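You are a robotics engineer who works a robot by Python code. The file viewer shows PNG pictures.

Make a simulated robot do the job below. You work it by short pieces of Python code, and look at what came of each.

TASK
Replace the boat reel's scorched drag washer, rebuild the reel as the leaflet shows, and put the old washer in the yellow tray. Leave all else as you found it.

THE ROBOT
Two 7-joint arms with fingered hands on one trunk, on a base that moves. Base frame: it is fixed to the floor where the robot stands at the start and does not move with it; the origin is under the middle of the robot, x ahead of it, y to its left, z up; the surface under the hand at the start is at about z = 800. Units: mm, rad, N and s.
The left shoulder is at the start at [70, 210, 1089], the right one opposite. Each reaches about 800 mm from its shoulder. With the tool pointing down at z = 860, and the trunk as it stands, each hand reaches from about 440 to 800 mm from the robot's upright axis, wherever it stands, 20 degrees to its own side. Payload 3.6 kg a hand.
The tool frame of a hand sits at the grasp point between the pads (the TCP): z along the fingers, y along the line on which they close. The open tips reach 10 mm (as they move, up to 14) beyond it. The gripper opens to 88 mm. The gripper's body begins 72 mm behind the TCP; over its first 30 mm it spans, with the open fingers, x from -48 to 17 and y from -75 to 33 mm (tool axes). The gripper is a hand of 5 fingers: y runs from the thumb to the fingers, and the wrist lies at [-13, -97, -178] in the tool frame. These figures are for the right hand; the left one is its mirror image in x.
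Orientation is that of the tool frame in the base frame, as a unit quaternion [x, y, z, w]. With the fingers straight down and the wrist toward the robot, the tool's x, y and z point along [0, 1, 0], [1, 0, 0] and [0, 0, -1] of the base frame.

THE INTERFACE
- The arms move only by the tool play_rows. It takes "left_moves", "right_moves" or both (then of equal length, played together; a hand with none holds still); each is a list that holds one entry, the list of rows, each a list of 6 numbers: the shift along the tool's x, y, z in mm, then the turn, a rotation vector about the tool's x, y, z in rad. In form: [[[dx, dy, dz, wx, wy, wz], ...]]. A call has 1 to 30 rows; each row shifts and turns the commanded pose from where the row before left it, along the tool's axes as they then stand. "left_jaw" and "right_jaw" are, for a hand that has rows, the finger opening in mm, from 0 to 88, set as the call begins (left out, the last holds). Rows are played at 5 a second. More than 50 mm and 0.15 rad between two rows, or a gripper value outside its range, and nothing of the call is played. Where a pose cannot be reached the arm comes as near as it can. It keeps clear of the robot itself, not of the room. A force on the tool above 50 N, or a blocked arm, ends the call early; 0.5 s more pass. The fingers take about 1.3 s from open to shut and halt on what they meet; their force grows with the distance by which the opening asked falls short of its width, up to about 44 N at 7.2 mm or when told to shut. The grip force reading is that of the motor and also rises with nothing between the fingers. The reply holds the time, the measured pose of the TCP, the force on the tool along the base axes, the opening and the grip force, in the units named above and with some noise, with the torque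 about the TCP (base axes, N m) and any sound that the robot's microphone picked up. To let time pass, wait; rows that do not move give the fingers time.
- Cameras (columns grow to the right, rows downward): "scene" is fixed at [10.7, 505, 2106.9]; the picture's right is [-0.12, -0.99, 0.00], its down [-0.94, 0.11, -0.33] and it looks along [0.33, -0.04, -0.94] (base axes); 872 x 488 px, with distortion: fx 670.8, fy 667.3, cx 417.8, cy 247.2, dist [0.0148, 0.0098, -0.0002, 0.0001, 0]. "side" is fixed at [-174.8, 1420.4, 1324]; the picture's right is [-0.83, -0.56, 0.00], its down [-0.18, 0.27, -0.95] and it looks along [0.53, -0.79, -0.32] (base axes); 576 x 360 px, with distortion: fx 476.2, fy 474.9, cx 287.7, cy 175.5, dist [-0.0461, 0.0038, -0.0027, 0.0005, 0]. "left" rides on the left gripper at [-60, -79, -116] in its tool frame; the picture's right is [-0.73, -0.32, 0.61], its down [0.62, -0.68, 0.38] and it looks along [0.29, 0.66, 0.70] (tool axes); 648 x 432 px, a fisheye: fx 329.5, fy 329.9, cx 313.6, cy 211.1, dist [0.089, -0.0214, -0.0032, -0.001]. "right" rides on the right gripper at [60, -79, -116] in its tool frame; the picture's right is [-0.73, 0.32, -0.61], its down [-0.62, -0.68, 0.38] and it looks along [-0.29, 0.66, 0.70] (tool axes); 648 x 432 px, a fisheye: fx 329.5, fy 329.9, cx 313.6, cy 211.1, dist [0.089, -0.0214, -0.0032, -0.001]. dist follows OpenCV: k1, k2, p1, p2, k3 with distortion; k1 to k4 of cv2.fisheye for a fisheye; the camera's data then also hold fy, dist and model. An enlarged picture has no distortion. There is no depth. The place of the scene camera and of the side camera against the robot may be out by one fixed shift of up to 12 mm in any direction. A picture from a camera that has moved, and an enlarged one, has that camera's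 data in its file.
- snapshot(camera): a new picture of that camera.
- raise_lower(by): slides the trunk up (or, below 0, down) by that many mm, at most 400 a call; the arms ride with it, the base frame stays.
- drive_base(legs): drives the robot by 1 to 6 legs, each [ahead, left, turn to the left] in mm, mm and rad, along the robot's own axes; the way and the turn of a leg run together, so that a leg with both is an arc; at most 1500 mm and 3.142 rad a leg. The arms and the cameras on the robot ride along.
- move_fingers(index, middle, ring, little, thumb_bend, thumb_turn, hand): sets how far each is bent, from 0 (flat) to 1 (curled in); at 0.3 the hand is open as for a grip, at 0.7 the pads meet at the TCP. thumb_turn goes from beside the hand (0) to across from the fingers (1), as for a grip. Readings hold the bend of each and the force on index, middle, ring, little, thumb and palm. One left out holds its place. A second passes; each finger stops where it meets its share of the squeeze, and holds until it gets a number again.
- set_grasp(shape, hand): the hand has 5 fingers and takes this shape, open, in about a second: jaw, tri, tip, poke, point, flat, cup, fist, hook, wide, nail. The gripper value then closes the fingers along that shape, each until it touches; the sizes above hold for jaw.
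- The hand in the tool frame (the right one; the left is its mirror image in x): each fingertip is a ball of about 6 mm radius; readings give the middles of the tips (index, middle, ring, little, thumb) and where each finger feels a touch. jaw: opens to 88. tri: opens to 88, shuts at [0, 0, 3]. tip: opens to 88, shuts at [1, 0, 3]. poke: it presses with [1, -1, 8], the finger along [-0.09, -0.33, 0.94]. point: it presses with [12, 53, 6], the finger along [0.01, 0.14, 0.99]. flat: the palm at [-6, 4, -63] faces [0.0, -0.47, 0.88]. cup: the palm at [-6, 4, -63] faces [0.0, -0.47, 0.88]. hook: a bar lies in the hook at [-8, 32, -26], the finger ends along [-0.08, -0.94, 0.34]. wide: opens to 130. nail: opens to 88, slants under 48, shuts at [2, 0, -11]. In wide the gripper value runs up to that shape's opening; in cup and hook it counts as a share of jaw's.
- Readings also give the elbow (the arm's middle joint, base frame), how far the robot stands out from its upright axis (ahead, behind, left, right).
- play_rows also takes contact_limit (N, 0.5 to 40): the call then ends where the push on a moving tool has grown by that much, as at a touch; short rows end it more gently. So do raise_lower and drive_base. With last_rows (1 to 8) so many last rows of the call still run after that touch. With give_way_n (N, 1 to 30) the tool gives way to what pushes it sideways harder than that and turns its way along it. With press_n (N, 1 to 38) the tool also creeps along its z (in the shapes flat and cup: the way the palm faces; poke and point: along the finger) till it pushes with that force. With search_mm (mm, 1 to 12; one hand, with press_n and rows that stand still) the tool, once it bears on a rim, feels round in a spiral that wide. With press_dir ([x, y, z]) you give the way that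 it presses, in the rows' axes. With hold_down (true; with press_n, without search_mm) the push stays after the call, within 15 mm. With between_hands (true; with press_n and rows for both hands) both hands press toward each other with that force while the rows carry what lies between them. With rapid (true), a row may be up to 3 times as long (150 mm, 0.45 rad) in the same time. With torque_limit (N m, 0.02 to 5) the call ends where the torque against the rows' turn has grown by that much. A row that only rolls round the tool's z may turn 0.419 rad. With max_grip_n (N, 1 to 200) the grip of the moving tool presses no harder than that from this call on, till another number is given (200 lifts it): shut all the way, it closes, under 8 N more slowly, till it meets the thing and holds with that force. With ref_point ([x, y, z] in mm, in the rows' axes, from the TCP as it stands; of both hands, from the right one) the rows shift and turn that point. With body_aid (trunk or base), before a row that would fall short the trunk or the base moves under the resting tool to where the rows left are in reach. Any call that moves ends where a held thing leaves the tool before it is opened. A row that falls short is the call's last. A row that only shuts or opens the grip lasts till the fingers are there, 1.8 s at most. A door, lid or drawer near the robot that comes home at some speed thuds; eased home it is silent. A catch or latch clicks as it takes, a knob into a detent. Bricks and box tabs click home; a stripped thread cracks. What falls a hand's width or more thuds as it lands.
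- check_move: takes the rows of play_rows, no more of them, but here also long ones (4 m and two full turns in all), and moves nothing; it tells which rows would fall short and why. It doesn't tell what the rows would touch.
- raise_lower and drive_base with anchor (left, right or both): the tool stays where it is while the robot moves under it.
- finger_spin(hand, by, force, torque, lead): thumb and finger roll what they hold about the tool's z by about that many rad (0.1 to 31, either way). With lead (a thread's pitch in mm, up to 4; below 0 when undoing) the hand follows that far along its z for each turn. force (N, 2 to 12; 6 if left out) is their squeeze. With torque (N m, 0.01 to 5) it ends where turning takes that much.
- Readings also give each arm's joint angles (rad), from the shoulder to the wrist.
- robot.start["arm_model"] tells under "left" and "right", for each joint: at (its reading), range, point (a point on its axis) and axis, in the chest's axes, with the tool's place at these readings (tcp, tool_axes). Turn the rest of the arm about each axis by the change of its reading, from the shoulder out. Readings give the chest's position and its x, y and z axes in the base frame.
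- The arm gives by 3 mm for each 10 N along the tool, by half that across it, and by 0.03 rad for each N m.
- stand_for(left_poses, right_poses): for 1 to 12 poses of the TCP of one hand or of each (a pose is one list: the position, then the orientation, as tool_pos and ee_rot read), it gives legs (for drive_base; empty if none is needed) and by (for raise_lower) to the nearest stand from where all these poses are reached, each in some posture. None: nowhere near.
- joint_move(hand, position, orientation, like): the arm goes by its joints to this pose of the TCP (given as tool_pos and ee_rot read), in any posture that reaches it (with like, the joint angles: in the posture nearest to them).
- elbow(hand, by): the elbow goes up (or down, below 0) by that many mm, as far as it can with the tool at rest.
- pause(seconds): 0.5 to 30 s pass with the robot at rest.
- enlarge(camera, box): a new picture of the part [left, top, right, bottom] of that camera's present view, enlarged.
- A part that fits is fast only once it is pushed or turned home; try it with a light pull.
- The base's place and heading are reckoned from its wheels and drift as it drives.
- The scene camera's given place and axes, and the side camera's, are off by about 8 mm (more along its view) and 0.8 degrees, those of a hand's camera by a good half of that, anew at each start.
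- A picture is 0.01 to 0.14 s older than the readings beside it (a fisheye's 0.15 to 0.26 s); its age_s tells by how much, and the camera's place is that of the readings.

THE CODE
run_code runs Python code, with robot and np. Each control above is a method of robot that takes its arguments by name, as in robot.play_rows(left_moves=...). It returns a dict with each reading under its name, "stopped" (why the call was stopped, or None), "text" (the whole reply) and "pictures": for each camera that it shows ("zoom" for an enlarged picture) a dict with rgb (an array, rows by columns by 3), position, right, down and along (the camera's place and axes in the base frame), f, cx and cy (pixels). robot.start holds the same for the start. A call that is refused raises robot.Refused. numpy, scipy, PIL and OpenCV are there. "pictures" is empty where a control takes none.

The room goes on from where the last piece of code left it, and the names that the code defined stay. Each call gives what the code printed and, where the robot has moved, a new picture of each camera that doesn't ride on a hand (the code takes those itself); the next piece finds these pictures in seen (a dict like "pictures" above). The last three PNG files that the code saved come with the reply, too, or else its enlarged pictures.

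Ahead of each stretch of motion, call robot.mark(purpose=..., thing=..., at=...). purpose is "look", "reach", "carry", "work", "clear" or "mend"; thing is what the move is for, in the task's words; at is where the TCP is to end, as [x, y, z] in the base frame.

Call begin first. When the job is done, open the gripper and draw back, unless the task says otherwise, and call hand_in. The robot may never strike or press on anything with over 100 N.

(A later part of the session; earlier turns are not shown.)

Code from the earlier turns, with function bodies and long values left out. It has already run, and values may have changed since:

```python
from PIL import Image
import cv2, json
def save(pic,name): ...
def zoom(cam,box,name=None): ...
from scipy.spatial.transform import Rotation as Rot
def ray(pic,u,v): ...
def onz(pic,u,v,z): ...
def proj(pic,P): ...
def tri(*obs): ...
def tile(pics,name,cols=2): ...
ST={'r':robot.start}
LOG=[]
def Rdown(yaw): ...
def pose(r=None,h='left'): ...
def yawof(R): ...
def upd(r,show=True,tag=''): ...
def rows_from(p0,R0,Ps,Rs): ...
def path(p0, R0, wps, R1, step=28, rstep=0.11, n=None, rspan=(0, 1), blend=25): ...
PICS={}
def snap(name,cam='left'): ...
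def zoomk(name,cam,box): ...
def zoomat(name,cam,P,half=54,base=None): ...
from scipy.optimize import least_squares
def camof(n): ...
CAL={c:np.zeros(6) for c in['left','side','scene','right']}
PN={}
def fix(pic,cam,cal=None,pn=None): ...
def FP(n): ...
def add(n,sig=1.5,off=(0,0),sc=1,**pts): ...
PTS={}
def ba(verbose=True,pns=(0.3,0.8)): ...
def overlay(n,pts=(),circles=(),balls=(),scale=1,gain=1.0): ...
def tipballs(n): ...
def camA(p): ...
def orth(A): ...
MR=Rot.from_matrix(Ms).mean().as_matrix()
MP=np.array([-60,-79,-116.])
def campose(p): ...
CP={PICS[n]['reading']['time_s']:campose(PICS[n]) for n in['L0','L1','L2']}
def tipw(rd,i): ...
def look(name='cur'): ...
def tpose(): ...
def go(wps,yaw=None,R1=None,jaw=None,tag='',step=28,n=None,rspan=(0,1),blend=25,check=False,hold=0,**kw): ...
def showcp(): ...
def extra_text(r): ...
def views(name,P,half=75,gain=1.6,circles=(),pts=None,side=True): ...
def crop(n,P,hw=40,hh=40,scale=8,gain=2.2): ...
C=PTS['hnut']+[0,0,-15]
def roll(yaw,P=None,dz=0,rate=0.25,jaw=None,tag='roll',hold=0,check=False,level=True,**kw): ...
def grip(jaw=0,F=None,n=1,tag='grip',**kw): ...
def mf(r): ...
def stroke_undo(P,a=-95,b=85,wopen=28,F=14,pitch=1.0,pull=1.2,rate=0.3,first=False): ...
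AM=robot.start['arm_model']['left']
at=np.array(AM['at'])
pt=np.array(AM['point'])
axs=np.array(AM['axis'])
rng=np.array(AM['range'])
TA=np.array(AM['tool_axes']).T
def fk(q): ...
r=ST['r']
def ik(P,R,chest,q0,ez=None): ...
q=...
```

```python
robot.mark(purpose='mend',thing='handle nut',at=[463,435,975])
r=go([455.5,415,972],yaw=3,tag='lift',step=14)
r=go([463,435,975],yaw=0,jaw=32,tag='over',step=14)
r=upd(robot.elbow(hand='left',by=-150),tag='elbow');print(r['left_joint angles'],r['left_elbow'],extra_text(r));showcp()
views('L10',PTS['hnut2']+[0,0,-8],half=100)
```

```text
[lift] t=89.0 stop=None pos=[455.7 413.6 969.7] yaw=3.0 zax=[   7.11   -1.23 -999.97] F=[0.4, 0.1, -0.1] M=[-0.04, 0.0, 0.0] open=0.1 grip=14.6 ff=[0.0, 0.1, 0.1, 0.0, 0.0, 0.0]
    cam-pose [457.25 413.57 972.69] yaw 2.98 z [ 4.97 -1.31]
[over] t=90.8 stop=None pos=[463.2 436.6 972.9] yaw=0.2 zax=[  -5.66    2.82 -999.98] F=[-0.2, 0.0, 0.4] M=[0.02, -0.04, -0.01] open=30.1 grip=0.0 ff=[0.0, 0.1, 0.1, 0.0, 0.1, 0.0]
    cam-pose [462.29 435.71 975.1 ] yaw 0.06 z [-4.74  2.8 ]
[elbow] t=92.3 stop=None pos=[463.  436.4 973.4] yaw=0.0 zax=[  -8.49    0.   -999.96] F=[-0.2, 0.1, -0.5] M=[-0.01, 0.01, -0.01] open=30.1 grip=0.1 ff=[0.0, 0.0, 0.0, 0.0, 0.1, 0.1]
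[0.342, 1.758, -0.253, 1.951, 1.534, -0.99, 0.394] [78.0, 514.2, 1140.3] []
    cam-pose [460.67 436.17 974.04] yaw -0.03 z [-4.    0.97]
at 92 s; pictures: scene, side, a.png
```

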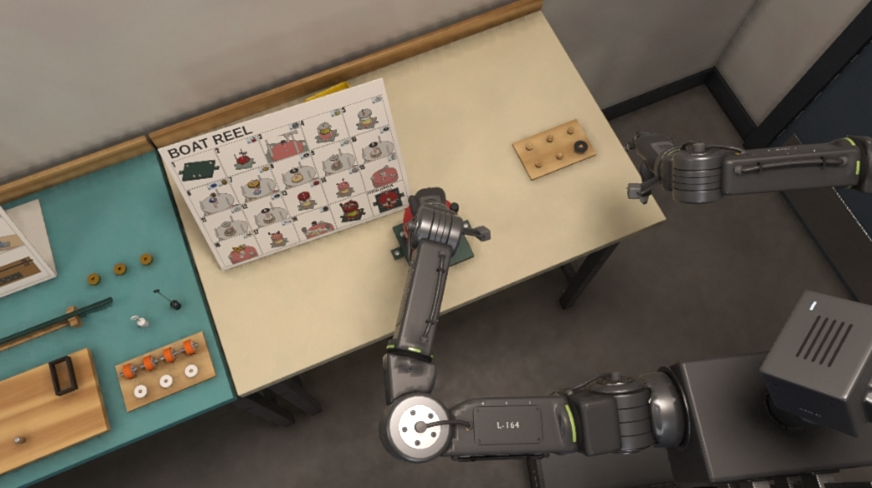

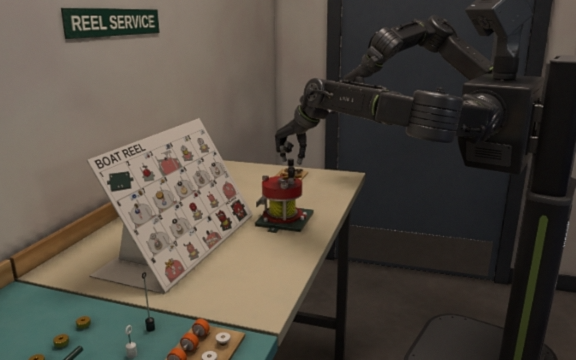

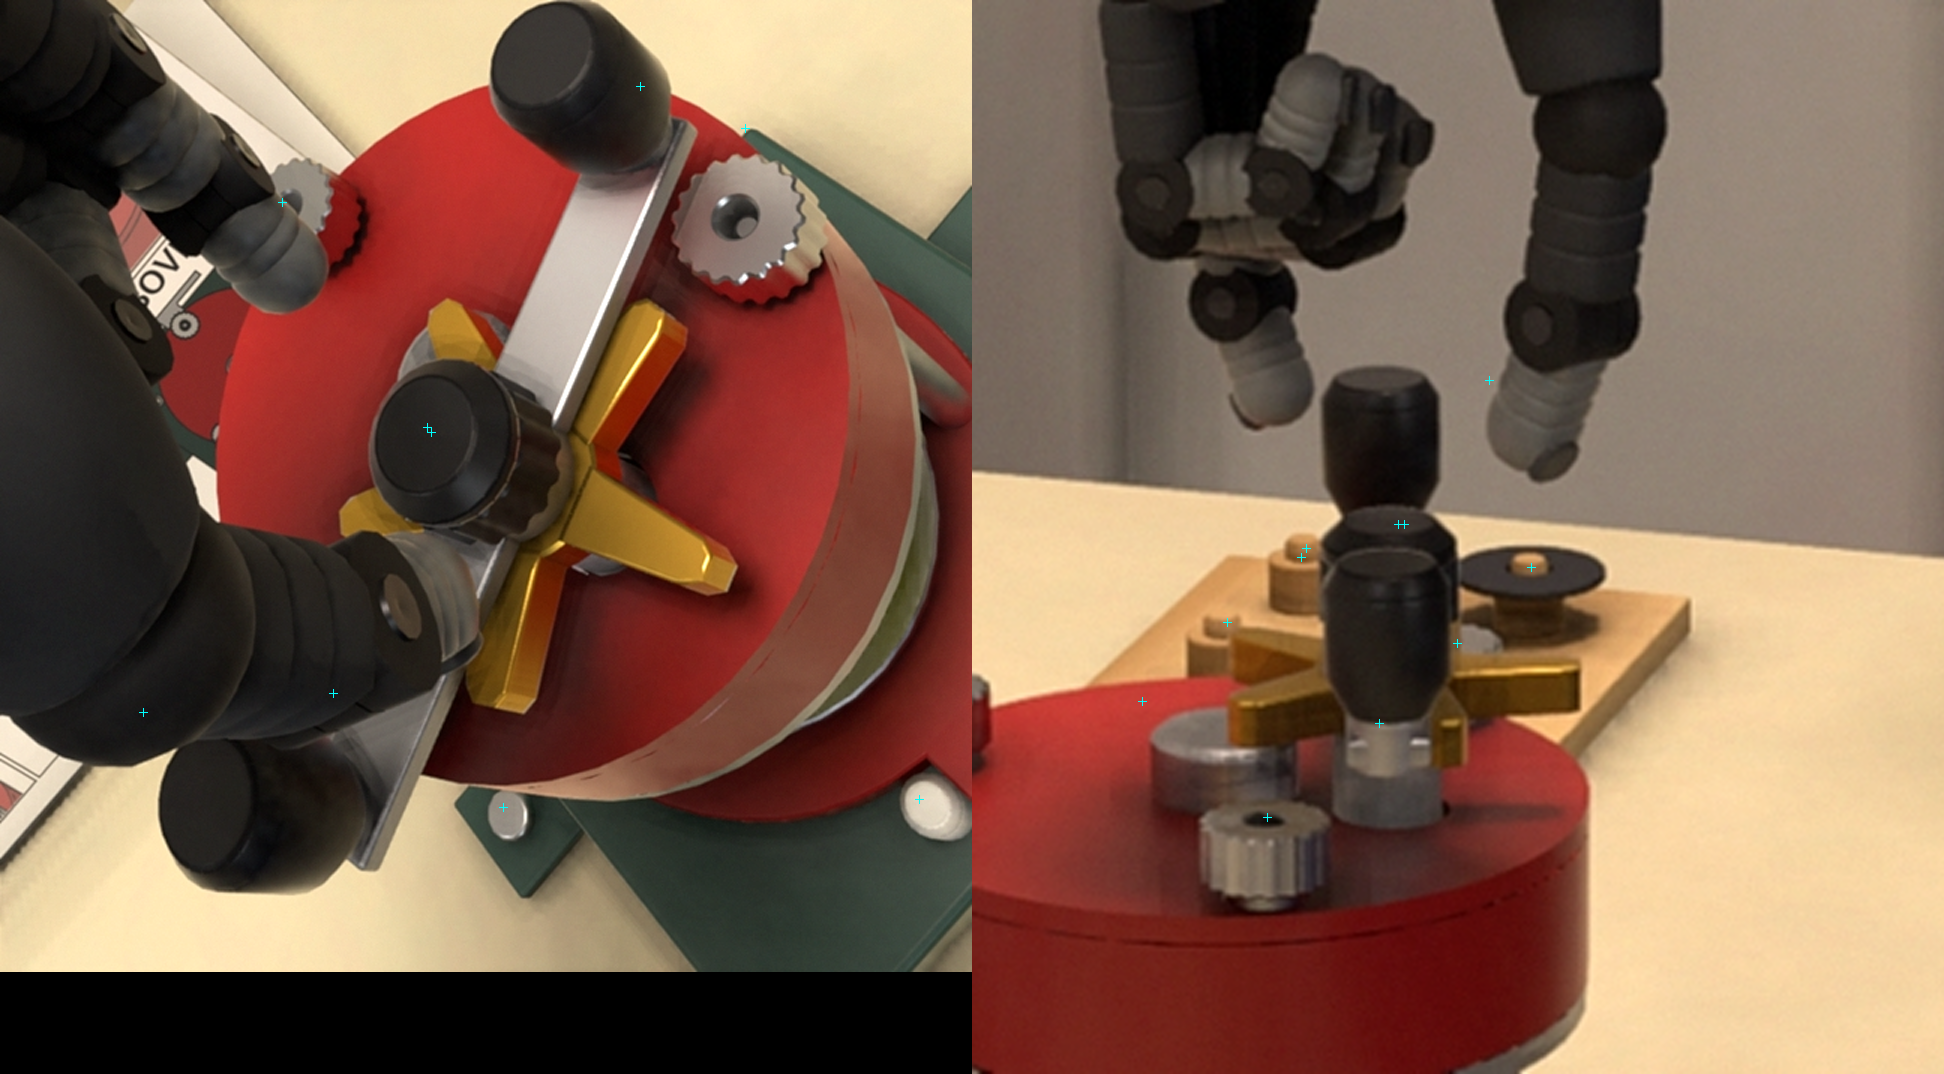

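```python
def tipsboth(n):
    rd=PICS[n]['reading'];P,R=pose(rd)
    return [P+R@np.array(rd['left_fingertips'][i]) for i in(0,4)]
ims=[]
for n in['D10','D1b','D2']:
    rd=PICS[n]['reading'];im=overlay(n,balls=tipballs(n),pts=tipsboth(n)+[b[0] for b in tipballs(n)][:0],gain=2.0,scale=5)
    u,v=(proj(FP(n),CP[rd['time_s']][0])[0]*5).astype(int);ims.append(im[v-200:v+200,u-450:u+450]);print(n,CP[rd['time_s']][0]-pose(rd)[0],rd['left_fingertips'][0],rd['left_fingertips'][4])
tile(ims,'a.png',cols=2)
```

```text
D10 [-2.33 -0.23  0.64] [0.4, 21.8, 3.6] [-0.6, -22.6, 3.9]
D1b [-0.05  0.48  1.93] [0.2, 24.7, 4.0] [-0.1, -26.9, 2.7]
D2 [-0.3   0.18  0.1 ] [0.2, 22.2, 4.0] [-0.2, -22.9, 1.8]
at 92 s; pictures: a.png
```

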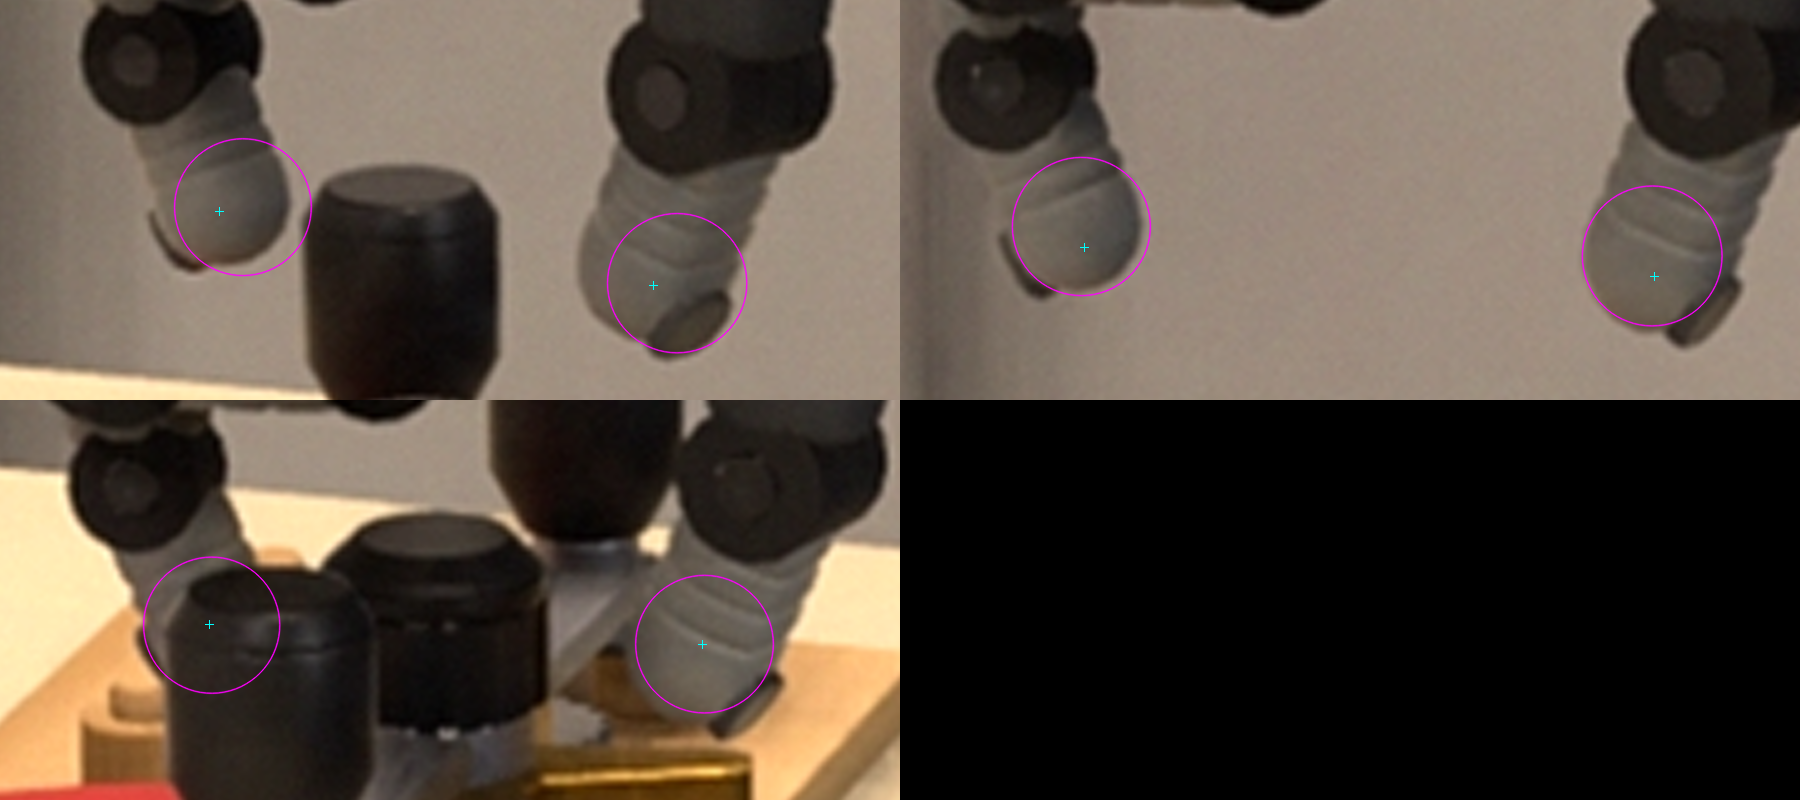

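```python
BIAS=np.array([-0.5,-0.2,1.3]);WT=[0.5]
def rawpose(p):
    R=orth(camA(p))@MR.T
    return np.array(p.get('pos0',p['position']),float)-R@MP,R
def rawA(p): return p.get('A0',camA(p))
def fuse(p):
    if 'pos0' not in p: p['pos0']=np.array(p['position'],float);p['A0']=camA(p).copy()
    Rk=orth(p['A0'])@MR.T;Pk=p['pos0']-Rk@MP
    Pr,Rr=pose(p['reading']);Pr=Pr+BIAS;w=WT[0]
    P=Pk*(1-w)+Pr*w;R=Rk@Rot.from_rotvec(w*Rot.from_matrix(Rk.T@Rr).as_rotvec()).as_matrix()
    p['position']=P+R@MP;p['right'],p['down'],p['along']=(R@MR).T
    return P,R
def refuse():
    for n,p in PICS.items():
        if camof(n)=='left': CP[p['reading']['time_s']]=fuse(p)
add('L10a',sc=1.5,sig=1.2,ltab=(507,816),pinL=(927,803));add('L10a',sc=1.5,sig=2,cFR=(749,130))
add('D10',sig=1.2,sc=3,off=(594,0),tip0=(1274,389),tip4=(1527,428))
add('L9a',sc=1.5,sig=1.2,rtab=(955,226),pinR=(925,620),pinL=(838,711),ltab=(522,695))
for w in[0,1,0.5]:
    WT[0]=w;refuse();PN.clear();print('w',w);ba(verbose=False,pns=(0.6,1.3))
    a=np.array(list(PN.values()));print(' rms',np.sqrt((a**2).mean(0)),CAL['left']);print(a[:,:3].T)
ba(pns=(0.6,1.3))
```

```text
Traceback (most recent call last):
  File "code32", line 21, in <module>
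    WT[0]=w;refuse();PN.clear();print('w',w);ba(verbose=False,pns=(0.6,1.3))
            ~~~~~~^^
  File "code32", line 16, in refuse
    if camof(n)=='left': CP[p['reading']['time_s']]=fuse(p)
       ~~~~~^^^
  File "code12", line 4, in camof
    return {'L':'left','D':'side','S':'scene','R':'right'}.get(n[0]) or {'zl':'left','z5':'scene','z6':'side','z7':'scene','zr':'right'}[n]
                                                                        ~~~~~~~~~~~~~~~~~~~~~~~~~~~~~~~~~~~~~~~~~~~~~~~~~~~~~~~~~~~~~~~~^^^
KeyError: 'cur'
at 92 s; pictures: none, as the robot has not moved
```

```python
def camof(n):
    if n=='cur': return 'left'
    return {'L':'left','D':'side','S':'scene','R':'right'}.get(n[0]) or {'zl':'left','z5':'scene','z6':'side','z7':'scene','zr':'right'}[n]
for w in[0,1,0.5]:
    WT[0]=w;refuse();PN.clear();print('w',w);ba(verbose=False,pns=(0.6,1.3))
    a=np.array(list(PN.values()));print(' rms',np.sqrt((a**2).mean(0)),CAL['left']);print(a[:,:3].T)
ba(pns=(0.6,1.3));print(list(PN))
```

```text
w 0
 rms [0.5  0.42 0.33 0.65 0.7  1.37] [-0.41 -0.17 -4.76  4.72 -3.09  0.44]
[[-0.01 -0.21 -0.14 -0.68 -0.02  0.27  1.08]
 [ 0.09 -0.08 -0.35  0.71 -0.7  -0.02  0.33]
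 [-0.33 -0.6  -0.08  0.1   0.44  0.06  0.26]]
w 1
 rms [0.3  0.71 0.38 0.3  0.29 0.79] [-0.49  0.21 -4.19  7.12 -2.27  1.47]
[[ 0.23  0.24 -0.13 -0.54 -0.04  0.45 -0.13]
 [-0.26  0.29 -0.27  1.61 -0.79 -0.19  0.1 ]
 [-0.22  0.12 -0.84  0.27  0.39  0.09 -0.03]]
w 0.5
 rms [0.32 0.54 0.28 0.46 0.46 1.01] [-0.44  0.02 -4.47  5.95 -2.73  0.92]
[[ 0.1  -0.01 -0.15 -0.62 -0.04  0.35  0.44]
 [-0.09  0.09 -0.32  1.14 -0.75 -0.11  0.21]
 [-0.28 -0.22 -0.44  0.2   0.42  0.07  0.13]]
cost 43.4 n 154
left [-0.44  0.02 -4.47  5.95 -2.73  0.92] +- [0.38 0.47 0.8  2.43 2.1  2.73]
side [ 6.06  9.38 -5.79 11.34  0.96  6.21] +- [6.03 5.49 5.51 4.46 4.85 2.58]
scene [ -0.64   8.58  -5.79   9.06 -16.63   5.73] +- [5.4  5.64 5.29 4.24 4.09 3.73]
right [ 1.19 -0.47 -3.09  0.41 -0.11  3.12] +- [2.18 2.08 2.16 4.49 4.54 4.5 ]
cFR [558.63 394.53 812.9 ] +- [0.78 0.61 1.06]
cNL [403.78 485.59 812.91] +- [0.54 0.6  1.03]
farnut [533.67 454.97 921.39] +- [0.52 0.49 0.57]
hnut [463.31 434.98 952.73] +- [0.34 0.37 0.45]
hnut2 [462.36 434.82 952.96] +- [0.39 0.41 0.46]
lknob [450.42 479.54 961.7 ] +- [0.43 0.46 0.46]
lnut [457.27 478.35 921.39] +- [0.9  1.29 0.65]
ltab [466.72 517.37 809.04] +- [0.55 0.61 0.98]
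pg0 [669.75 205.9  824.4 ] +- [1.72 1.26 1.6 ]
pg1 [683.18 158.35 824.4 ] +- [1.87 1.44 1.61]
pg2 [696.96 110.53 824.37] +- [2.04 1.64 1.61]
pg3 [625.92 193.19 824.37] +- [1.58 1.24 1.59]
pg4 [639.57 145.62 824.41] +- [1.73 1.43 1.6 ]
pg5 [653.34  97.59 824.44] +- [1.9  1.64 1.6 ]
pinL [428.32 438.25 823.46] +- [0.4  0.43 0.86]
pinR [435.1  414.04 823.5 ] +- [0.39 0.41 0.85]
rknob [476.18 390.29 961.58] +- [0.4  0.42 0.46]
rtab [509.33 366.88 809.  ] +- [0.57 0.51 0.99]
big: [('zl', 'cNL', [-5.6, 2.9]), ('L1f', 'tip4', [-4.7, 5.7]), ('L2a', 'tip0', [5.1, 0.0])]
[0.0, 3.8, 5.8, 67.1, 69.6, 86.6, 92.3]
at 92 s; pictures: none, as the robot has not moved
```

```python
def look(name='cur'):
    p=snap(name);CP[p['reading']['time_s']]=ST['cp']=fuse(p);ST['cpt']=ST['r']['time_s'];return p
def zoomk(name,cam,box):
    p=zoom(cam,[int(round(b)) for b in box]); p['reading']={k:v for k,v in ST['r'].items() if k!='pictures'}; PICS[name]=p
    if cam=='left': fuse(p)
    return p
def bird(n,C,half=20,res=0.08,ax=None):
    q=FP(n);m=int(round(half/res));g=(np.arange(2*m+1)-m)*res
    ax=np.eye(3) if ax is None else ax
    X,Y=np.meshgrid(-g,-g,indexing='ij')   # rows: x up, columns: y to the left
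    W=np.array(C,float)+X.reshape(-1,1)*ax[:,0]+Y.reshape(-1,1)*ax[:,1]
    uv=proj(q,W).reshape(2*m+1,2*m+1,2).astype(np.float32)
    return cv2.remap(np.asarray(q['rgb']).astype(np.float32),uv[...,0],uv[...,1],cv2.INTER_CUBIC,borderMode=cv2.BORDER_REPLICATE)
def findc(n,C,rs,search=3,pol=0,ang=None,res=0.06,cap=0.06,ax=None,chan=None,sig=1.6):
    rs=np.atleast_1d(rs).astype(float);half=rs.max()+search+1
    im=bird(n,C,half,res,ax);m=im.shape[0]//2
    L=np.log(np.clip(im,0,255)+12) if chan is None else chan(im)[...,None]
    L=cv2.GaussianBlur(L,(0,0),sig);L=L.reshape(im.shape[0],im.shape[1],-1)
    gy,gx=np.gradient(L,axis=(0,1))
    a=np.radians(np.arange(0,360,3) if ang is None else ang)  # base-frame angle
    ci,cj=-np.cos(a),-np.sin(a)
    from scipy.ndimage import map_coordinates as mc
    def score(di,dj,r):
        I=m+di[:,None]+ci[None]*r/res;J=m+dj[:,None]+cj[None]*r/res
        d=np.stack([mc(gy[...,k],[I,J],order=1)*ci+mc(gx[...,k],[I,J],order=1)*cj for k in range(L.shape[2])],-1)
        d=np.sqrt((d**2).mean(-1)) if pol==0 else -pol*d.mean(-1)
        return np.tanh(d/cap).mean(1)
    s=int(search/res);g=np.arange(-s,s+1,2.);DI,DJ=[x.ravel() for x in np.meshgrid(g,g,indexing='ij')]
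    best=(-9,)
    for r in rs:
        sc=score(DI,DJ,r);k=sc.argmax()
        if sc[k]>best[0]: best=(sc[k],DI[k],DJ[k],r)
    g=np.arange(-2,2.1,.4);DI,DJ=[x.ravel() for x in np.meshgrid(g+best[1],g+best[2],indexing='ij')]
    for r in (np.arange(-.12,.121,.03)+best[3] if len(rs)>1 else rs):
        sc=score(DI,DJ,r);k=sc.argmax()
        if sc[k]>best[0]: best=(sc[k],DI[k],DJ[k],r)
    ax=np.eye(3) if ax is None else ax
    return np.array(C,float)-ax[:,0]*best[1]*res-ax[:,1]*best[2]*res,round(best[3],2),round(float(best[0]),2)
def birdshow(n,C,half=20,res=0.08,circles=(),pts=(),gam=1.6,grid=5):
    im=bird(n,C,half,res);im=np.ascontiguousarray((255*(np.clip(im,0,255)/255)**(1/gam)).astype(np.uint8));m=im.shape[0]//2
    px=lambda P:(m-(P[1]-C[1])/res,m-(P[0]-C[0])/res)
    for x in np.arange(np.ceil((C[0]-half)/grid)*grid,C[0]+half,grid):
        v=int(round(px([x,0])[1]));cv2.line(im,(0,v),(8,v),(0,255,255));cv2.putText(im,'%d'%x,(10,v+4),0,.38,(0,255,255))
    for y in np.arange(np.ceil((C[1]-half)/grid)*grid,C[1]+half,grid):
        u=int(round(px([0,y])[0]));cv2.line(im,(u,0),(u,8),(0,255,255));cv2.putText(im,'%d'%y,(u-12,20),0,.38,(0,255,255))
    for c,r in circles:
        u,v=px(c);cv2.circle(im,(int(u*16),int(v*16)),int(r/res*16),(0,255,0),1,cv2.LINE_AA,4);cv2.drawMarker(im,(int(round(u)),int(round(v))),(0,255,0),cv2.MARKER_CROSS,7,1)
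    for c in pts:
        u,v=px(c);cv2.drawMarker(im,(int(round(u)),int(round(v))),(255,0,255),cv2.MARKER_CROSS,11,1)
    return im
ims=[]
for n,z in[('L1b',952.73),('L2a',952.73),('L3a',953),('L4a',953),('L7a',953.4),('L10a',953.5)]:
    c=findc(n,[463,435,z],np.arange(5.6,7.2,.2));print(n,c);ims.append(birdshow(n,[463,435,z],16,0.06,circles=[c[:2]]))
tile(ims,'a.png',cols=3)
```

```text
L1b (array([463.48, 435.05, 952.73]), np.float64(7.0), 0.67)
L2a (array([463.24, 434.88, 952.73]), np.float64(7.08), 0.74)
L3a (array([462.3 , 434.93, 953.  ]), np.float64(7.06), 0.88)
L4a (array([462.3, 434.9, 953. ]), np.float64(7.14), 0.75)
L7a (array([462.86, 434.47, 953.4 ]), np.float64(7.06), 0.88)
L10a (array([464.01, 435.94, 953.5 ]), np.float64(7.23), 0.66)
at 92 s; pictures: a.png
```

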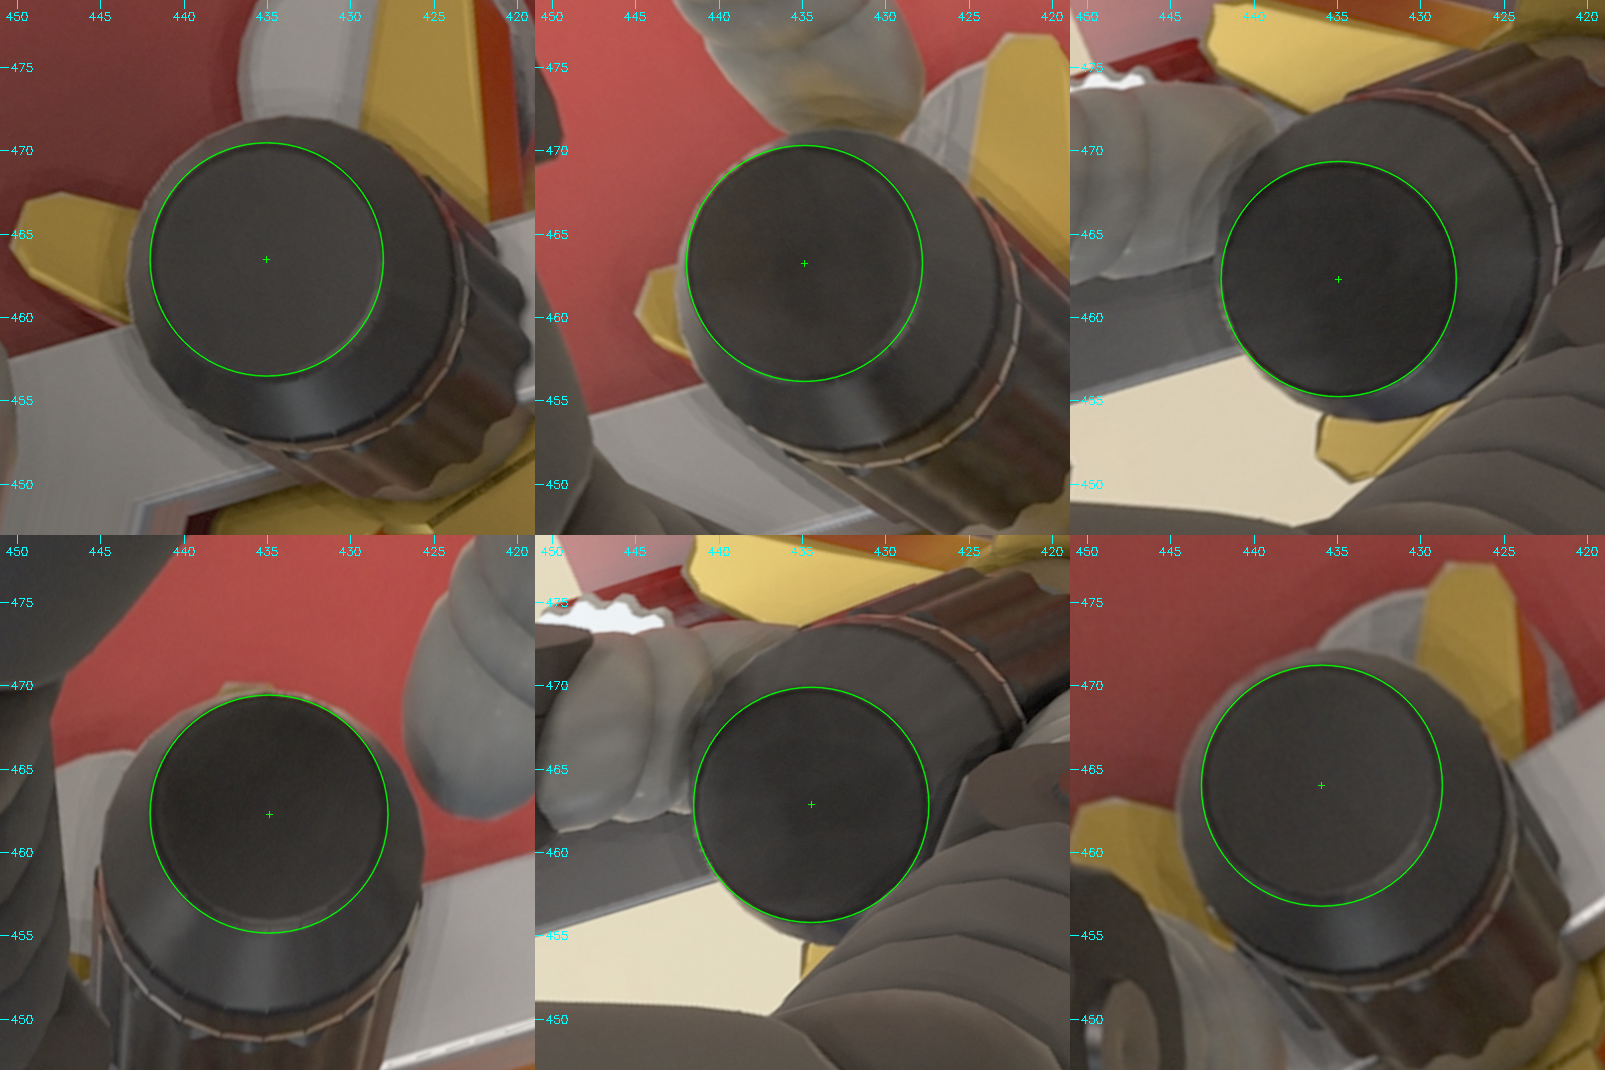

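```python
def rollrows(d,shift,R0,rate):
    n=int(max(2,np.ceil(abs(d)/rate+1)))
    v=np.minimum(1,np.minimum(np.arange(n)+0.7,n-np.arange(n)-0.3)/2);w=v/v.sum();rows=[];R=R0.copy()
    for x in w:
        rv=np.array([0,0,-d*x]);rows.append([*map(float,R.T@(np.array(shift,float)*x)),*map(float,rv)]);R=R@Rot.from_rotvec(rv).as_matrix()
    return rows
Z=[0.]*6
def play(rows,tag='',show=True,**kw):
    r=upd(robot.play_rows(left_moves=[rows],**kw),tag=tag,show=False)
    P,R=tpose()
    if show or r['stopped']: print(f"[{tag}] t={r['time_s']} P={P} yaw={np.degrees(yawof(R)):.1f} tilt={R[:2,2]*1000} F={mf(r)} Mz={r['left_moment'][2]} open={r['left_opening']} ff={r['left_finger forces'][0]},{r['left_finger forces'][4]} elb={r['left_elbow'][2]}",extra_text(r) or '')
    return r
CNT=[100]
def see(P,half=54):
    CNT[0]+=1;n='L%d'%CNT[0];tpose();zoomat(n,'left',P,half=half,base=FP('cur') if PICS['cur']['reading']['time_s']==ST['r']['time_s'] else look());return n
def find_hnut(N):
    n=see(N);c=findc(n,N,[7.06],search=3.5);return c[0],c[2],n
def close_on(N,F,tol=0.6,z=None):
    P,R=tpose();d=np.array(N)-P;d[2]=0 if z is None else z-P[2]
    tilt=Rot.from_matrix(R.T@Rdown(yawof(R))).as_rotvec()
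    rows=[Z]
    if np.linalg.norm(d)>tol or np.linalg.norm(tilt)>0.008: rows=[[*map(float,R.T@d),*map(float,tilt)],Z]
    r=play(rows,tag='close',left_jaw=0,max_grip_n=F,show=False)
    if min(r['left_finger forces'][0],r['left_finger forces'][4])<0.5*F: r=play([Z,Z],tag='close2',show=False)
    return r,R.T@d
def turn(b,dz,rate=0.22,xy=None,hold=3,**kw):
    P,R=tpose();d=np.radians(b)-yawof(R);sh=np.array([0,0,dz],float)
    if xy is not None: sh[:2]=np.array(xy[:2])-P[:2]
    return play(rollrows(d,sh,R,rate)+[Z]*hold,tag='turn',**kw)
def back(a,N,z,wopen,rate=0.28):
    P,R=tpose();d=np.radians(a)-yawof(R);sh=np.array([N[0],N[1],z])-P
    return play([Z]+rollrows(d,sh,R,rate)+[Z]*2,tag='back',left_jaw=wopen,show=False)
N=np.array([464.0,435.9,953.5])
robot.mark(purpose='work',thing='handle nut',at=[464,435.9,947.2])
r=go([[464,435.9,962],[464,435.9,947.2]],yaw=-45,jaw=29,tag='down',step=8,rspan=(0,.8),hold=2)
N,s,n=find_hnut(N);print(N,s)
r,d=close_on(N,10,z=N[2]-6.3);print(d,r['left_opening'],r['left_finger forces'])
r=turn(70,0.32+1.0)
N[2]+=0.32;N2,s,n2=find_hnut(N);print(N2,s,r['left_joint angles'])
tile([birdshow(n,N,16,0.06,circles=[(N,7.06)]),birdshow(n2,N,16,0.06,circles=[(N2,7.06)])],'a.png')
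```

```text
[down] t=95.2 stop=None pos=[467.  436.1 943.7] yaw=-45.1 zax=[  -2.29    5.55 -999.98] F=[0.3, 0.3, 0.4] M=[-0.01, -0.01, 0.02] open=28.0 grip=0.1 ff=[0.2, 0.1, 0.0, 0.0, 0.0, 0.1]
    cam-pose [466.14 435.69 945.71] yaw -45.09 z [-1.95  3.23]
[463.64 435.76 953.5 ] 0.76
[-1.72 -1.81 -1.48] 12.0 [12.3, 0.0, 0.1, 0.0, 8.8, 0.1]
[turn] t=100.2 P=[463.97 435.7  948.83] yaw=70.1 tilt=[ 0.54 -1.01] F=[4.05 0.21 0.02] Mz=-0.04 open=12.9 ff=11.3,9.8 elb=1263.0 
[461.91 435.68 953.82] 0.81 [-0.387, 2.295, 0.115, 1.99, 1.414, -1.199, 1.998]
at 100 s; pictures: scene, side, a.png
```

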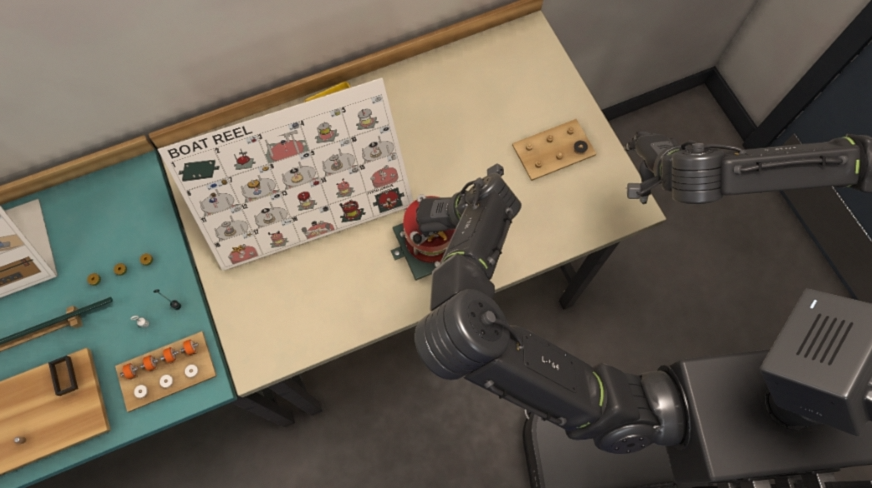

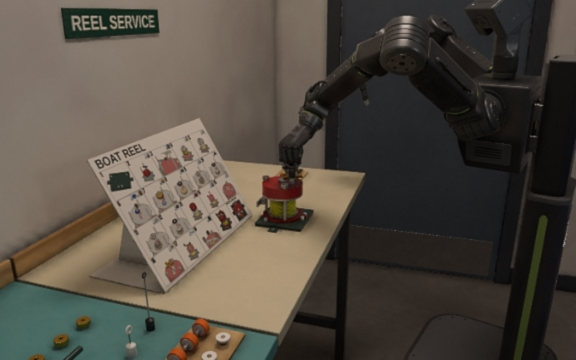

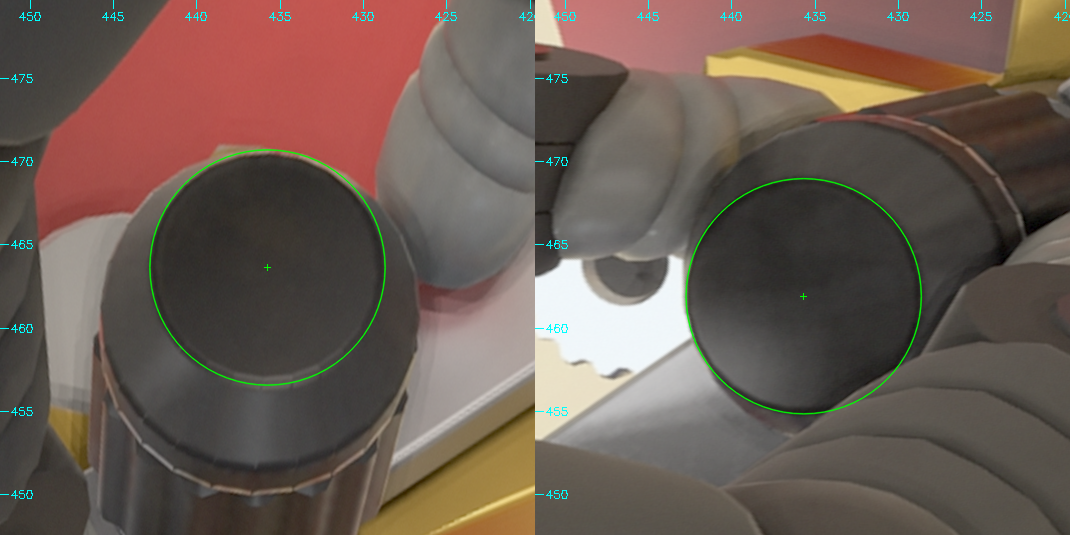

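```python
for tag,r in LOG:
    if r['left_opening']<20: print(tag,r['time_s'],r['left_opening'],r['left_fingertips'][0],r['left_fingertips'][4],r['left_bend'],r['left_finger forces'],{k:v for k,v in r.items() if 'touch' in k})
n=see(N2+[0,0,-8],half=54)
tile([overlay('L7a',balls=tipballs('L7a'),gain=2.5,scale=1.4),overlay(n,balls=tipballs(n),gain=2.5,scale=1.4)],'a.png')
zoomat('D11','side',PTS['hnut'],half=48)
Image.fromarray(overlay('D11',balls=tipballs('D11'),pts=list(PTS.values()),scale=3,gain=2)).save('b.png')
```

```text
grip 71.3 15.1 [0.8, 12.8, 2.6] [0.6, -13.1, 3.6] [0.64, 0.98, 0.99, 1.0, 0.64, 1.0] [11.9, 0.0, 0.0, 0.0, 12.5, 0.0] {'left_touch': [[0.4, 10.1, 2.9], None, None, None, [-0.1, -9.9, 2.4]]}
turn 73.0 15.3 [0.8, 12.8, 2.6] [0.4, -12.9, 1.6] [0.64, 1.0, 1.0, 1.0, 0.64, 1.0] [13.0, 0.0, 0.0, 0.0, 13.2, 0.0] {'left_touch': [[0.6, 10.4, 2.8], None, None, None, [-0.1, -9.5, 2.2]]}
turn 75.3 15.5 [0.8, 12.8, 2.6] [-0.7, -13.2, 2.2] [0.64, 1.0, 1.0, 1.0, 0.64, 1.0] [13.1, 0.0, 0.0, 0.0, 13.3, 0.1] {'left_touch': [[-0.4, 9.9, 3.1], None, None, None, [-0.4, -9.0, 1.9]]}
grip 80.8 14.8 [-0.9, 12.2, 4.0] [0.0, -17.7, 3.0] [0.63, 0.93, 0.95, 0.96, 0.61, 1.0] [2.3, 0.0, 0.0, 0.0, 0.5, 0.0] {'left_touch': [[0.0, 10.0, 6.1], None, None, None, [0.2, -11.6, 2.4]]}
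turn 83.1 0.1 [-2.0, 1.2, 2.7] [-1.0, -6.4, 3.2] [0.71, 0.93, 0.95, 0.96, 0.7, 1.0] [0.3, 0.0, 0.0, 0.1, 0.1, 0.0] {'left_touch': [[2.2, 3.9, 5.9], None, None, None, None]}
ease back 86.6 0.1 [-3.3, -6.3, -1.2] [4.8, 4.5, 0.3] [0.74, 0.98, 0.99, 1.0, 0.7, 1.0] [0.1, 0.0, 0.0, 0.0, 0.0, 0.0] {}
lift 89.0 0.1 [-2.9, -7.5, -0.5] [5.0, 3.9, -1.1] [0.74, 0.95, 0.96, 0.97, 0.7, 1.0] [0.0, 0.1, 0.1, 0.0, 0.0, 0.0] {}
close 96.2 12.0 [-0.3, 14.4, 4.3] [0.3, -13.7, 3.0] [0.61, 0.93, 0.96, 0.96, 0.63, 1.0] [6.6, 0.0, 0.0, 0.0, 3.9, 0.0] {'left_touch': [[0.0, 10.0, 4.6], None, None, None, [0.1, -10.3, 3.0]]}
close2 96.9 12.0 [-0.2, 11.8, 4.0] [-0.3, -13.6, 2.0] [0.62, 0.98, 0.99, 1.0, 0.62, 1.0] [12.3, 0.0, 0.1, 0.0, 8.8, 0.1] {'left_touch': [[0.9, 10.1, 4.3], None, None, None, [1.4, -10.8, 2.1]]}
turn 100.2 12.9 [-0.2, 11.8, 4.0] [-1.7, -14.4, 1.7] [0.63, 1.0, 1.0, 1.0, 0.62, 1.0] [11.3, 0.0, 0.1, 0.0, 9.8, 0.0] {'left_touch': [[1.3, 8.8, 3.5], None, None, None, [0.2, -10.3, 1.4]]}
at 100 s; pictures: a.png, b.png
```

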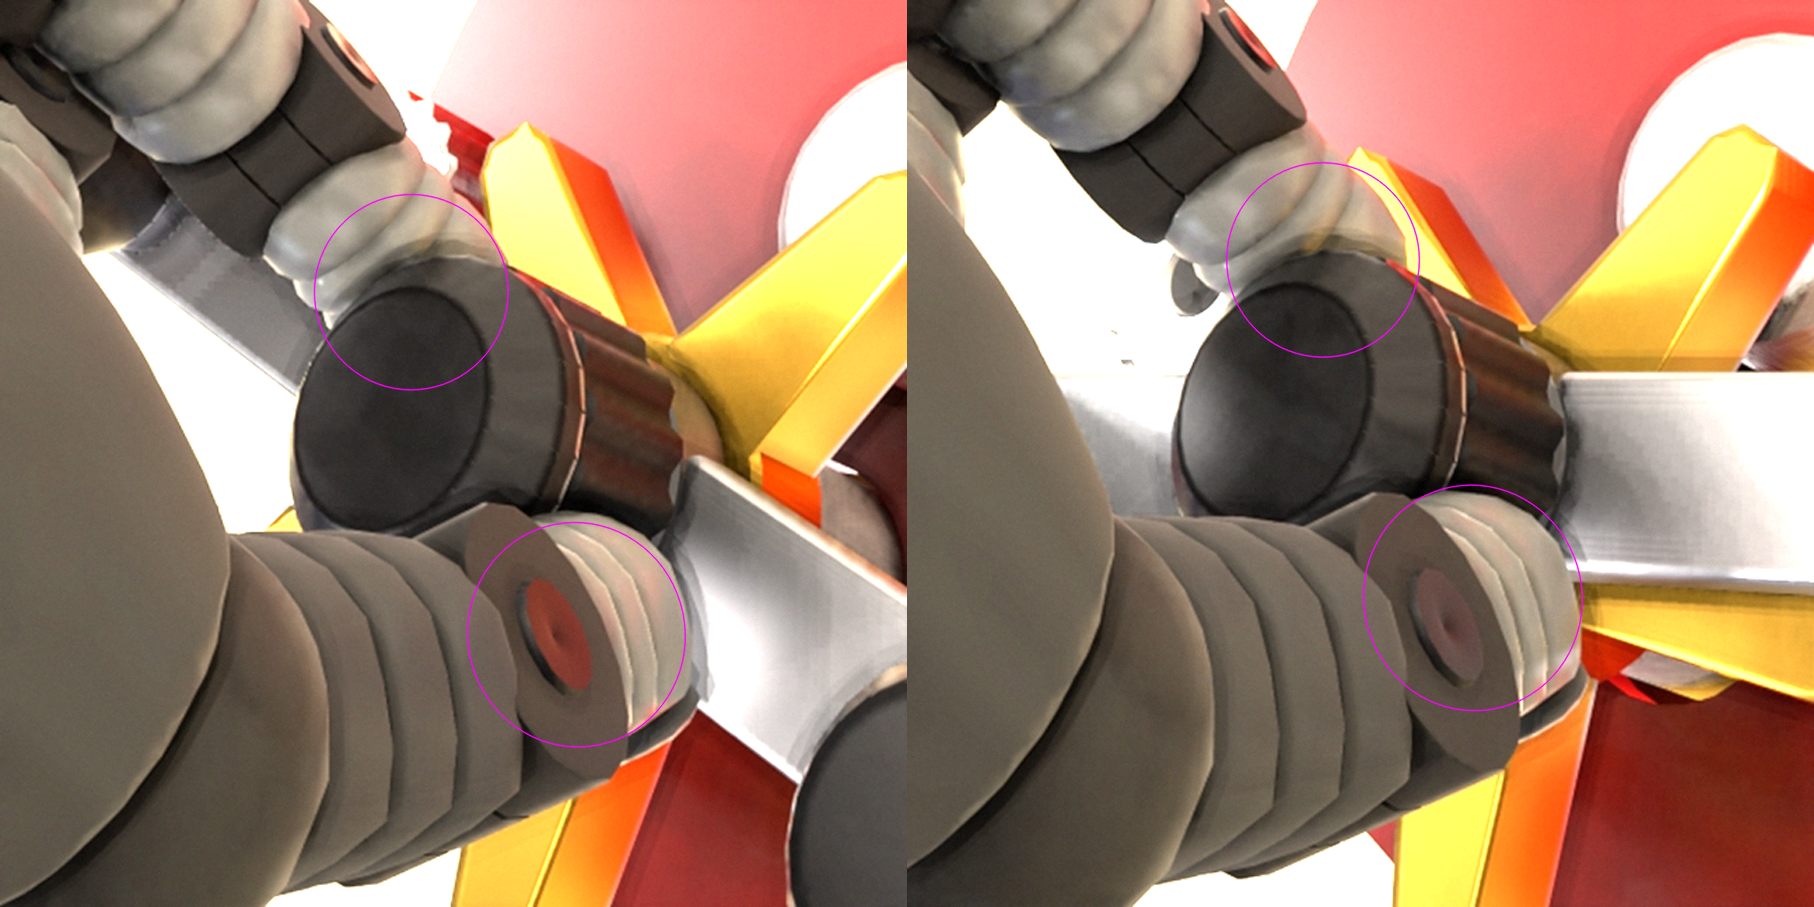

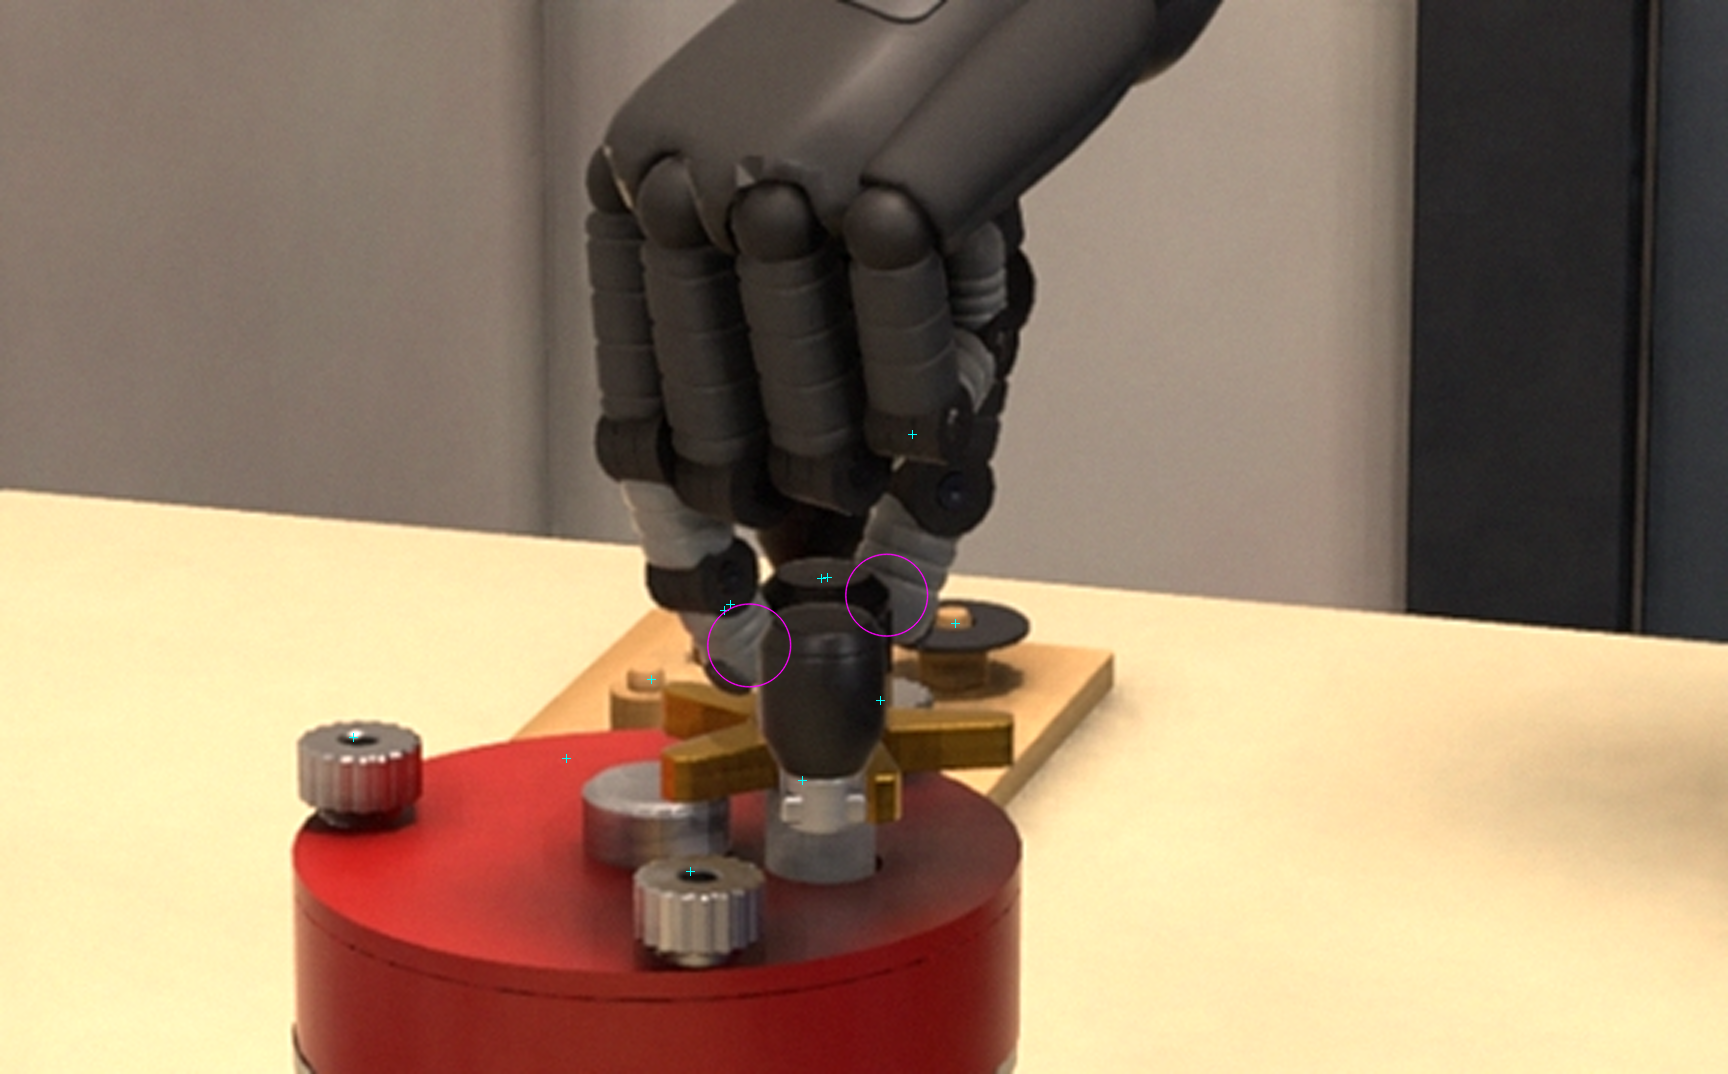

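```python
ST['cmd']=[x.copy() for x in tpose()]
def play(rows,tag='',show=True,g=0.25,**kw):
    r=upd(robot.play_rows(left_moves=[rows],**kw),tag=tag,show=False)
    P,R=tpose();c,Q=ST['cmd']
    for w in rows: c=c+Q@np.array(w[:3]);Q=Q@Rot.from_rotvec(w[3:]).as_matrix()
    err=P-c
    if r['stopped'] or any(k in kw for k in('press_n','give_way_n','search_mm')): c,Q=P.copy(),R.copy()
    elif np.linalg.norm(mf(r))<1.5:
        c=c+g*err;Q=Q@Rot.from_rotvec(g*Rot.from_matrix(Q.T@R).as_rotvec()).as_matrix()
    ST['cmd']=[c,Q];LOG[-1][1].update(P=P,R=R,err=err)
    if show or r['stopped']: print(f"[{tag}] t={r['time_s']} P={P} err={err} yaw={np.degrees(yawof(R)):.1f} tilt={np.round(R[:2,2]*1000)} F={mf(r)} Mz={r['left_moment'][2]} open={r['left_opening']} ff={r['left_finger forces'][0]},{r['left_finger forces'][4]} elb={r['left_elbow'][2]:.0f}",extra_text(r) or '')
    return r
def resync(): ST['cmd']=[x.copy() for x in tpose()]
def go(wps,yaw=None,R1=None,jaw=None,tag='go',step=28,n=None,rspan=(0,1),blend=25,check=False,hold=0,pre=0,**kw):
    p0,R0=ST['cmd']
    if np.ndim(wps[0])==0: wps=[wps]
    if R1 is None: R1=Rdown(np.radians(yaw)) if yaw is not None else R0
    Ps,Rs=path(p0,R0,wps,R1,step=step,n=n,rspan=rspan,blend=blend)
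    if len(Ps)+hold+pre>30: Ps,Rs=path(p0,R0,wps,R1,n=30-hold-pre,rspan=rspan,blend=blend)
    rows=[Z]*pre+rows_from(p0,R0,Ps,Rs)+[Z]*hold
    if check: return robot.check_move(left_moves=[rows])['text'].split('\n')[0]
    if jaw is not None: kw['left_jaw']=jaw
    return play(rows,tag=tag,**kw)
def shift(d,n=1,hold=0,tag='shift',**kw):
    R=ST['cmd'][1];return play([[*map(float,R.T@np.array(d,float)/n),0.,0.,0.]]*n+[Z]*hold,tag=tag,**kw)
r=shift([-1.2,0,2.0],n=2,hold=3,tag='pull');print(r['left_touch'],r['left_fingertips'][0],r['left_fingertips'][4])
zoomat('D12','side',PTS['hnut'],half=48)
ims=[crop(n,C,hw=50,hh=60,scale=6,gain=1.7) for n in['D2','D11','D12']]
for im in ims:
    for y in range(0,im.shape[0],42): im[y,::4]=(0,255,255)
tile(ims,'a.png',cols=3)
```

```text
[pull] t=101.3 P=[462.85 437.3  948.97] err=[ 0.08  1.61 -1.85] yaw=70.1 tilt=[-0. -1.] F=[ 3.51 -0.18 -2.54] Mz=0.0 open=12.9 ff=10.9,9.2 elb=1264 
[[0.7, 8.8, 3.9], None, None, None, [-0.3, -10.3, 1.9]] [-0.2, 11.8, 4.0] [-1.7, -14.4, 1.7]
at 101 s; pictures: scene, side, a.png
```

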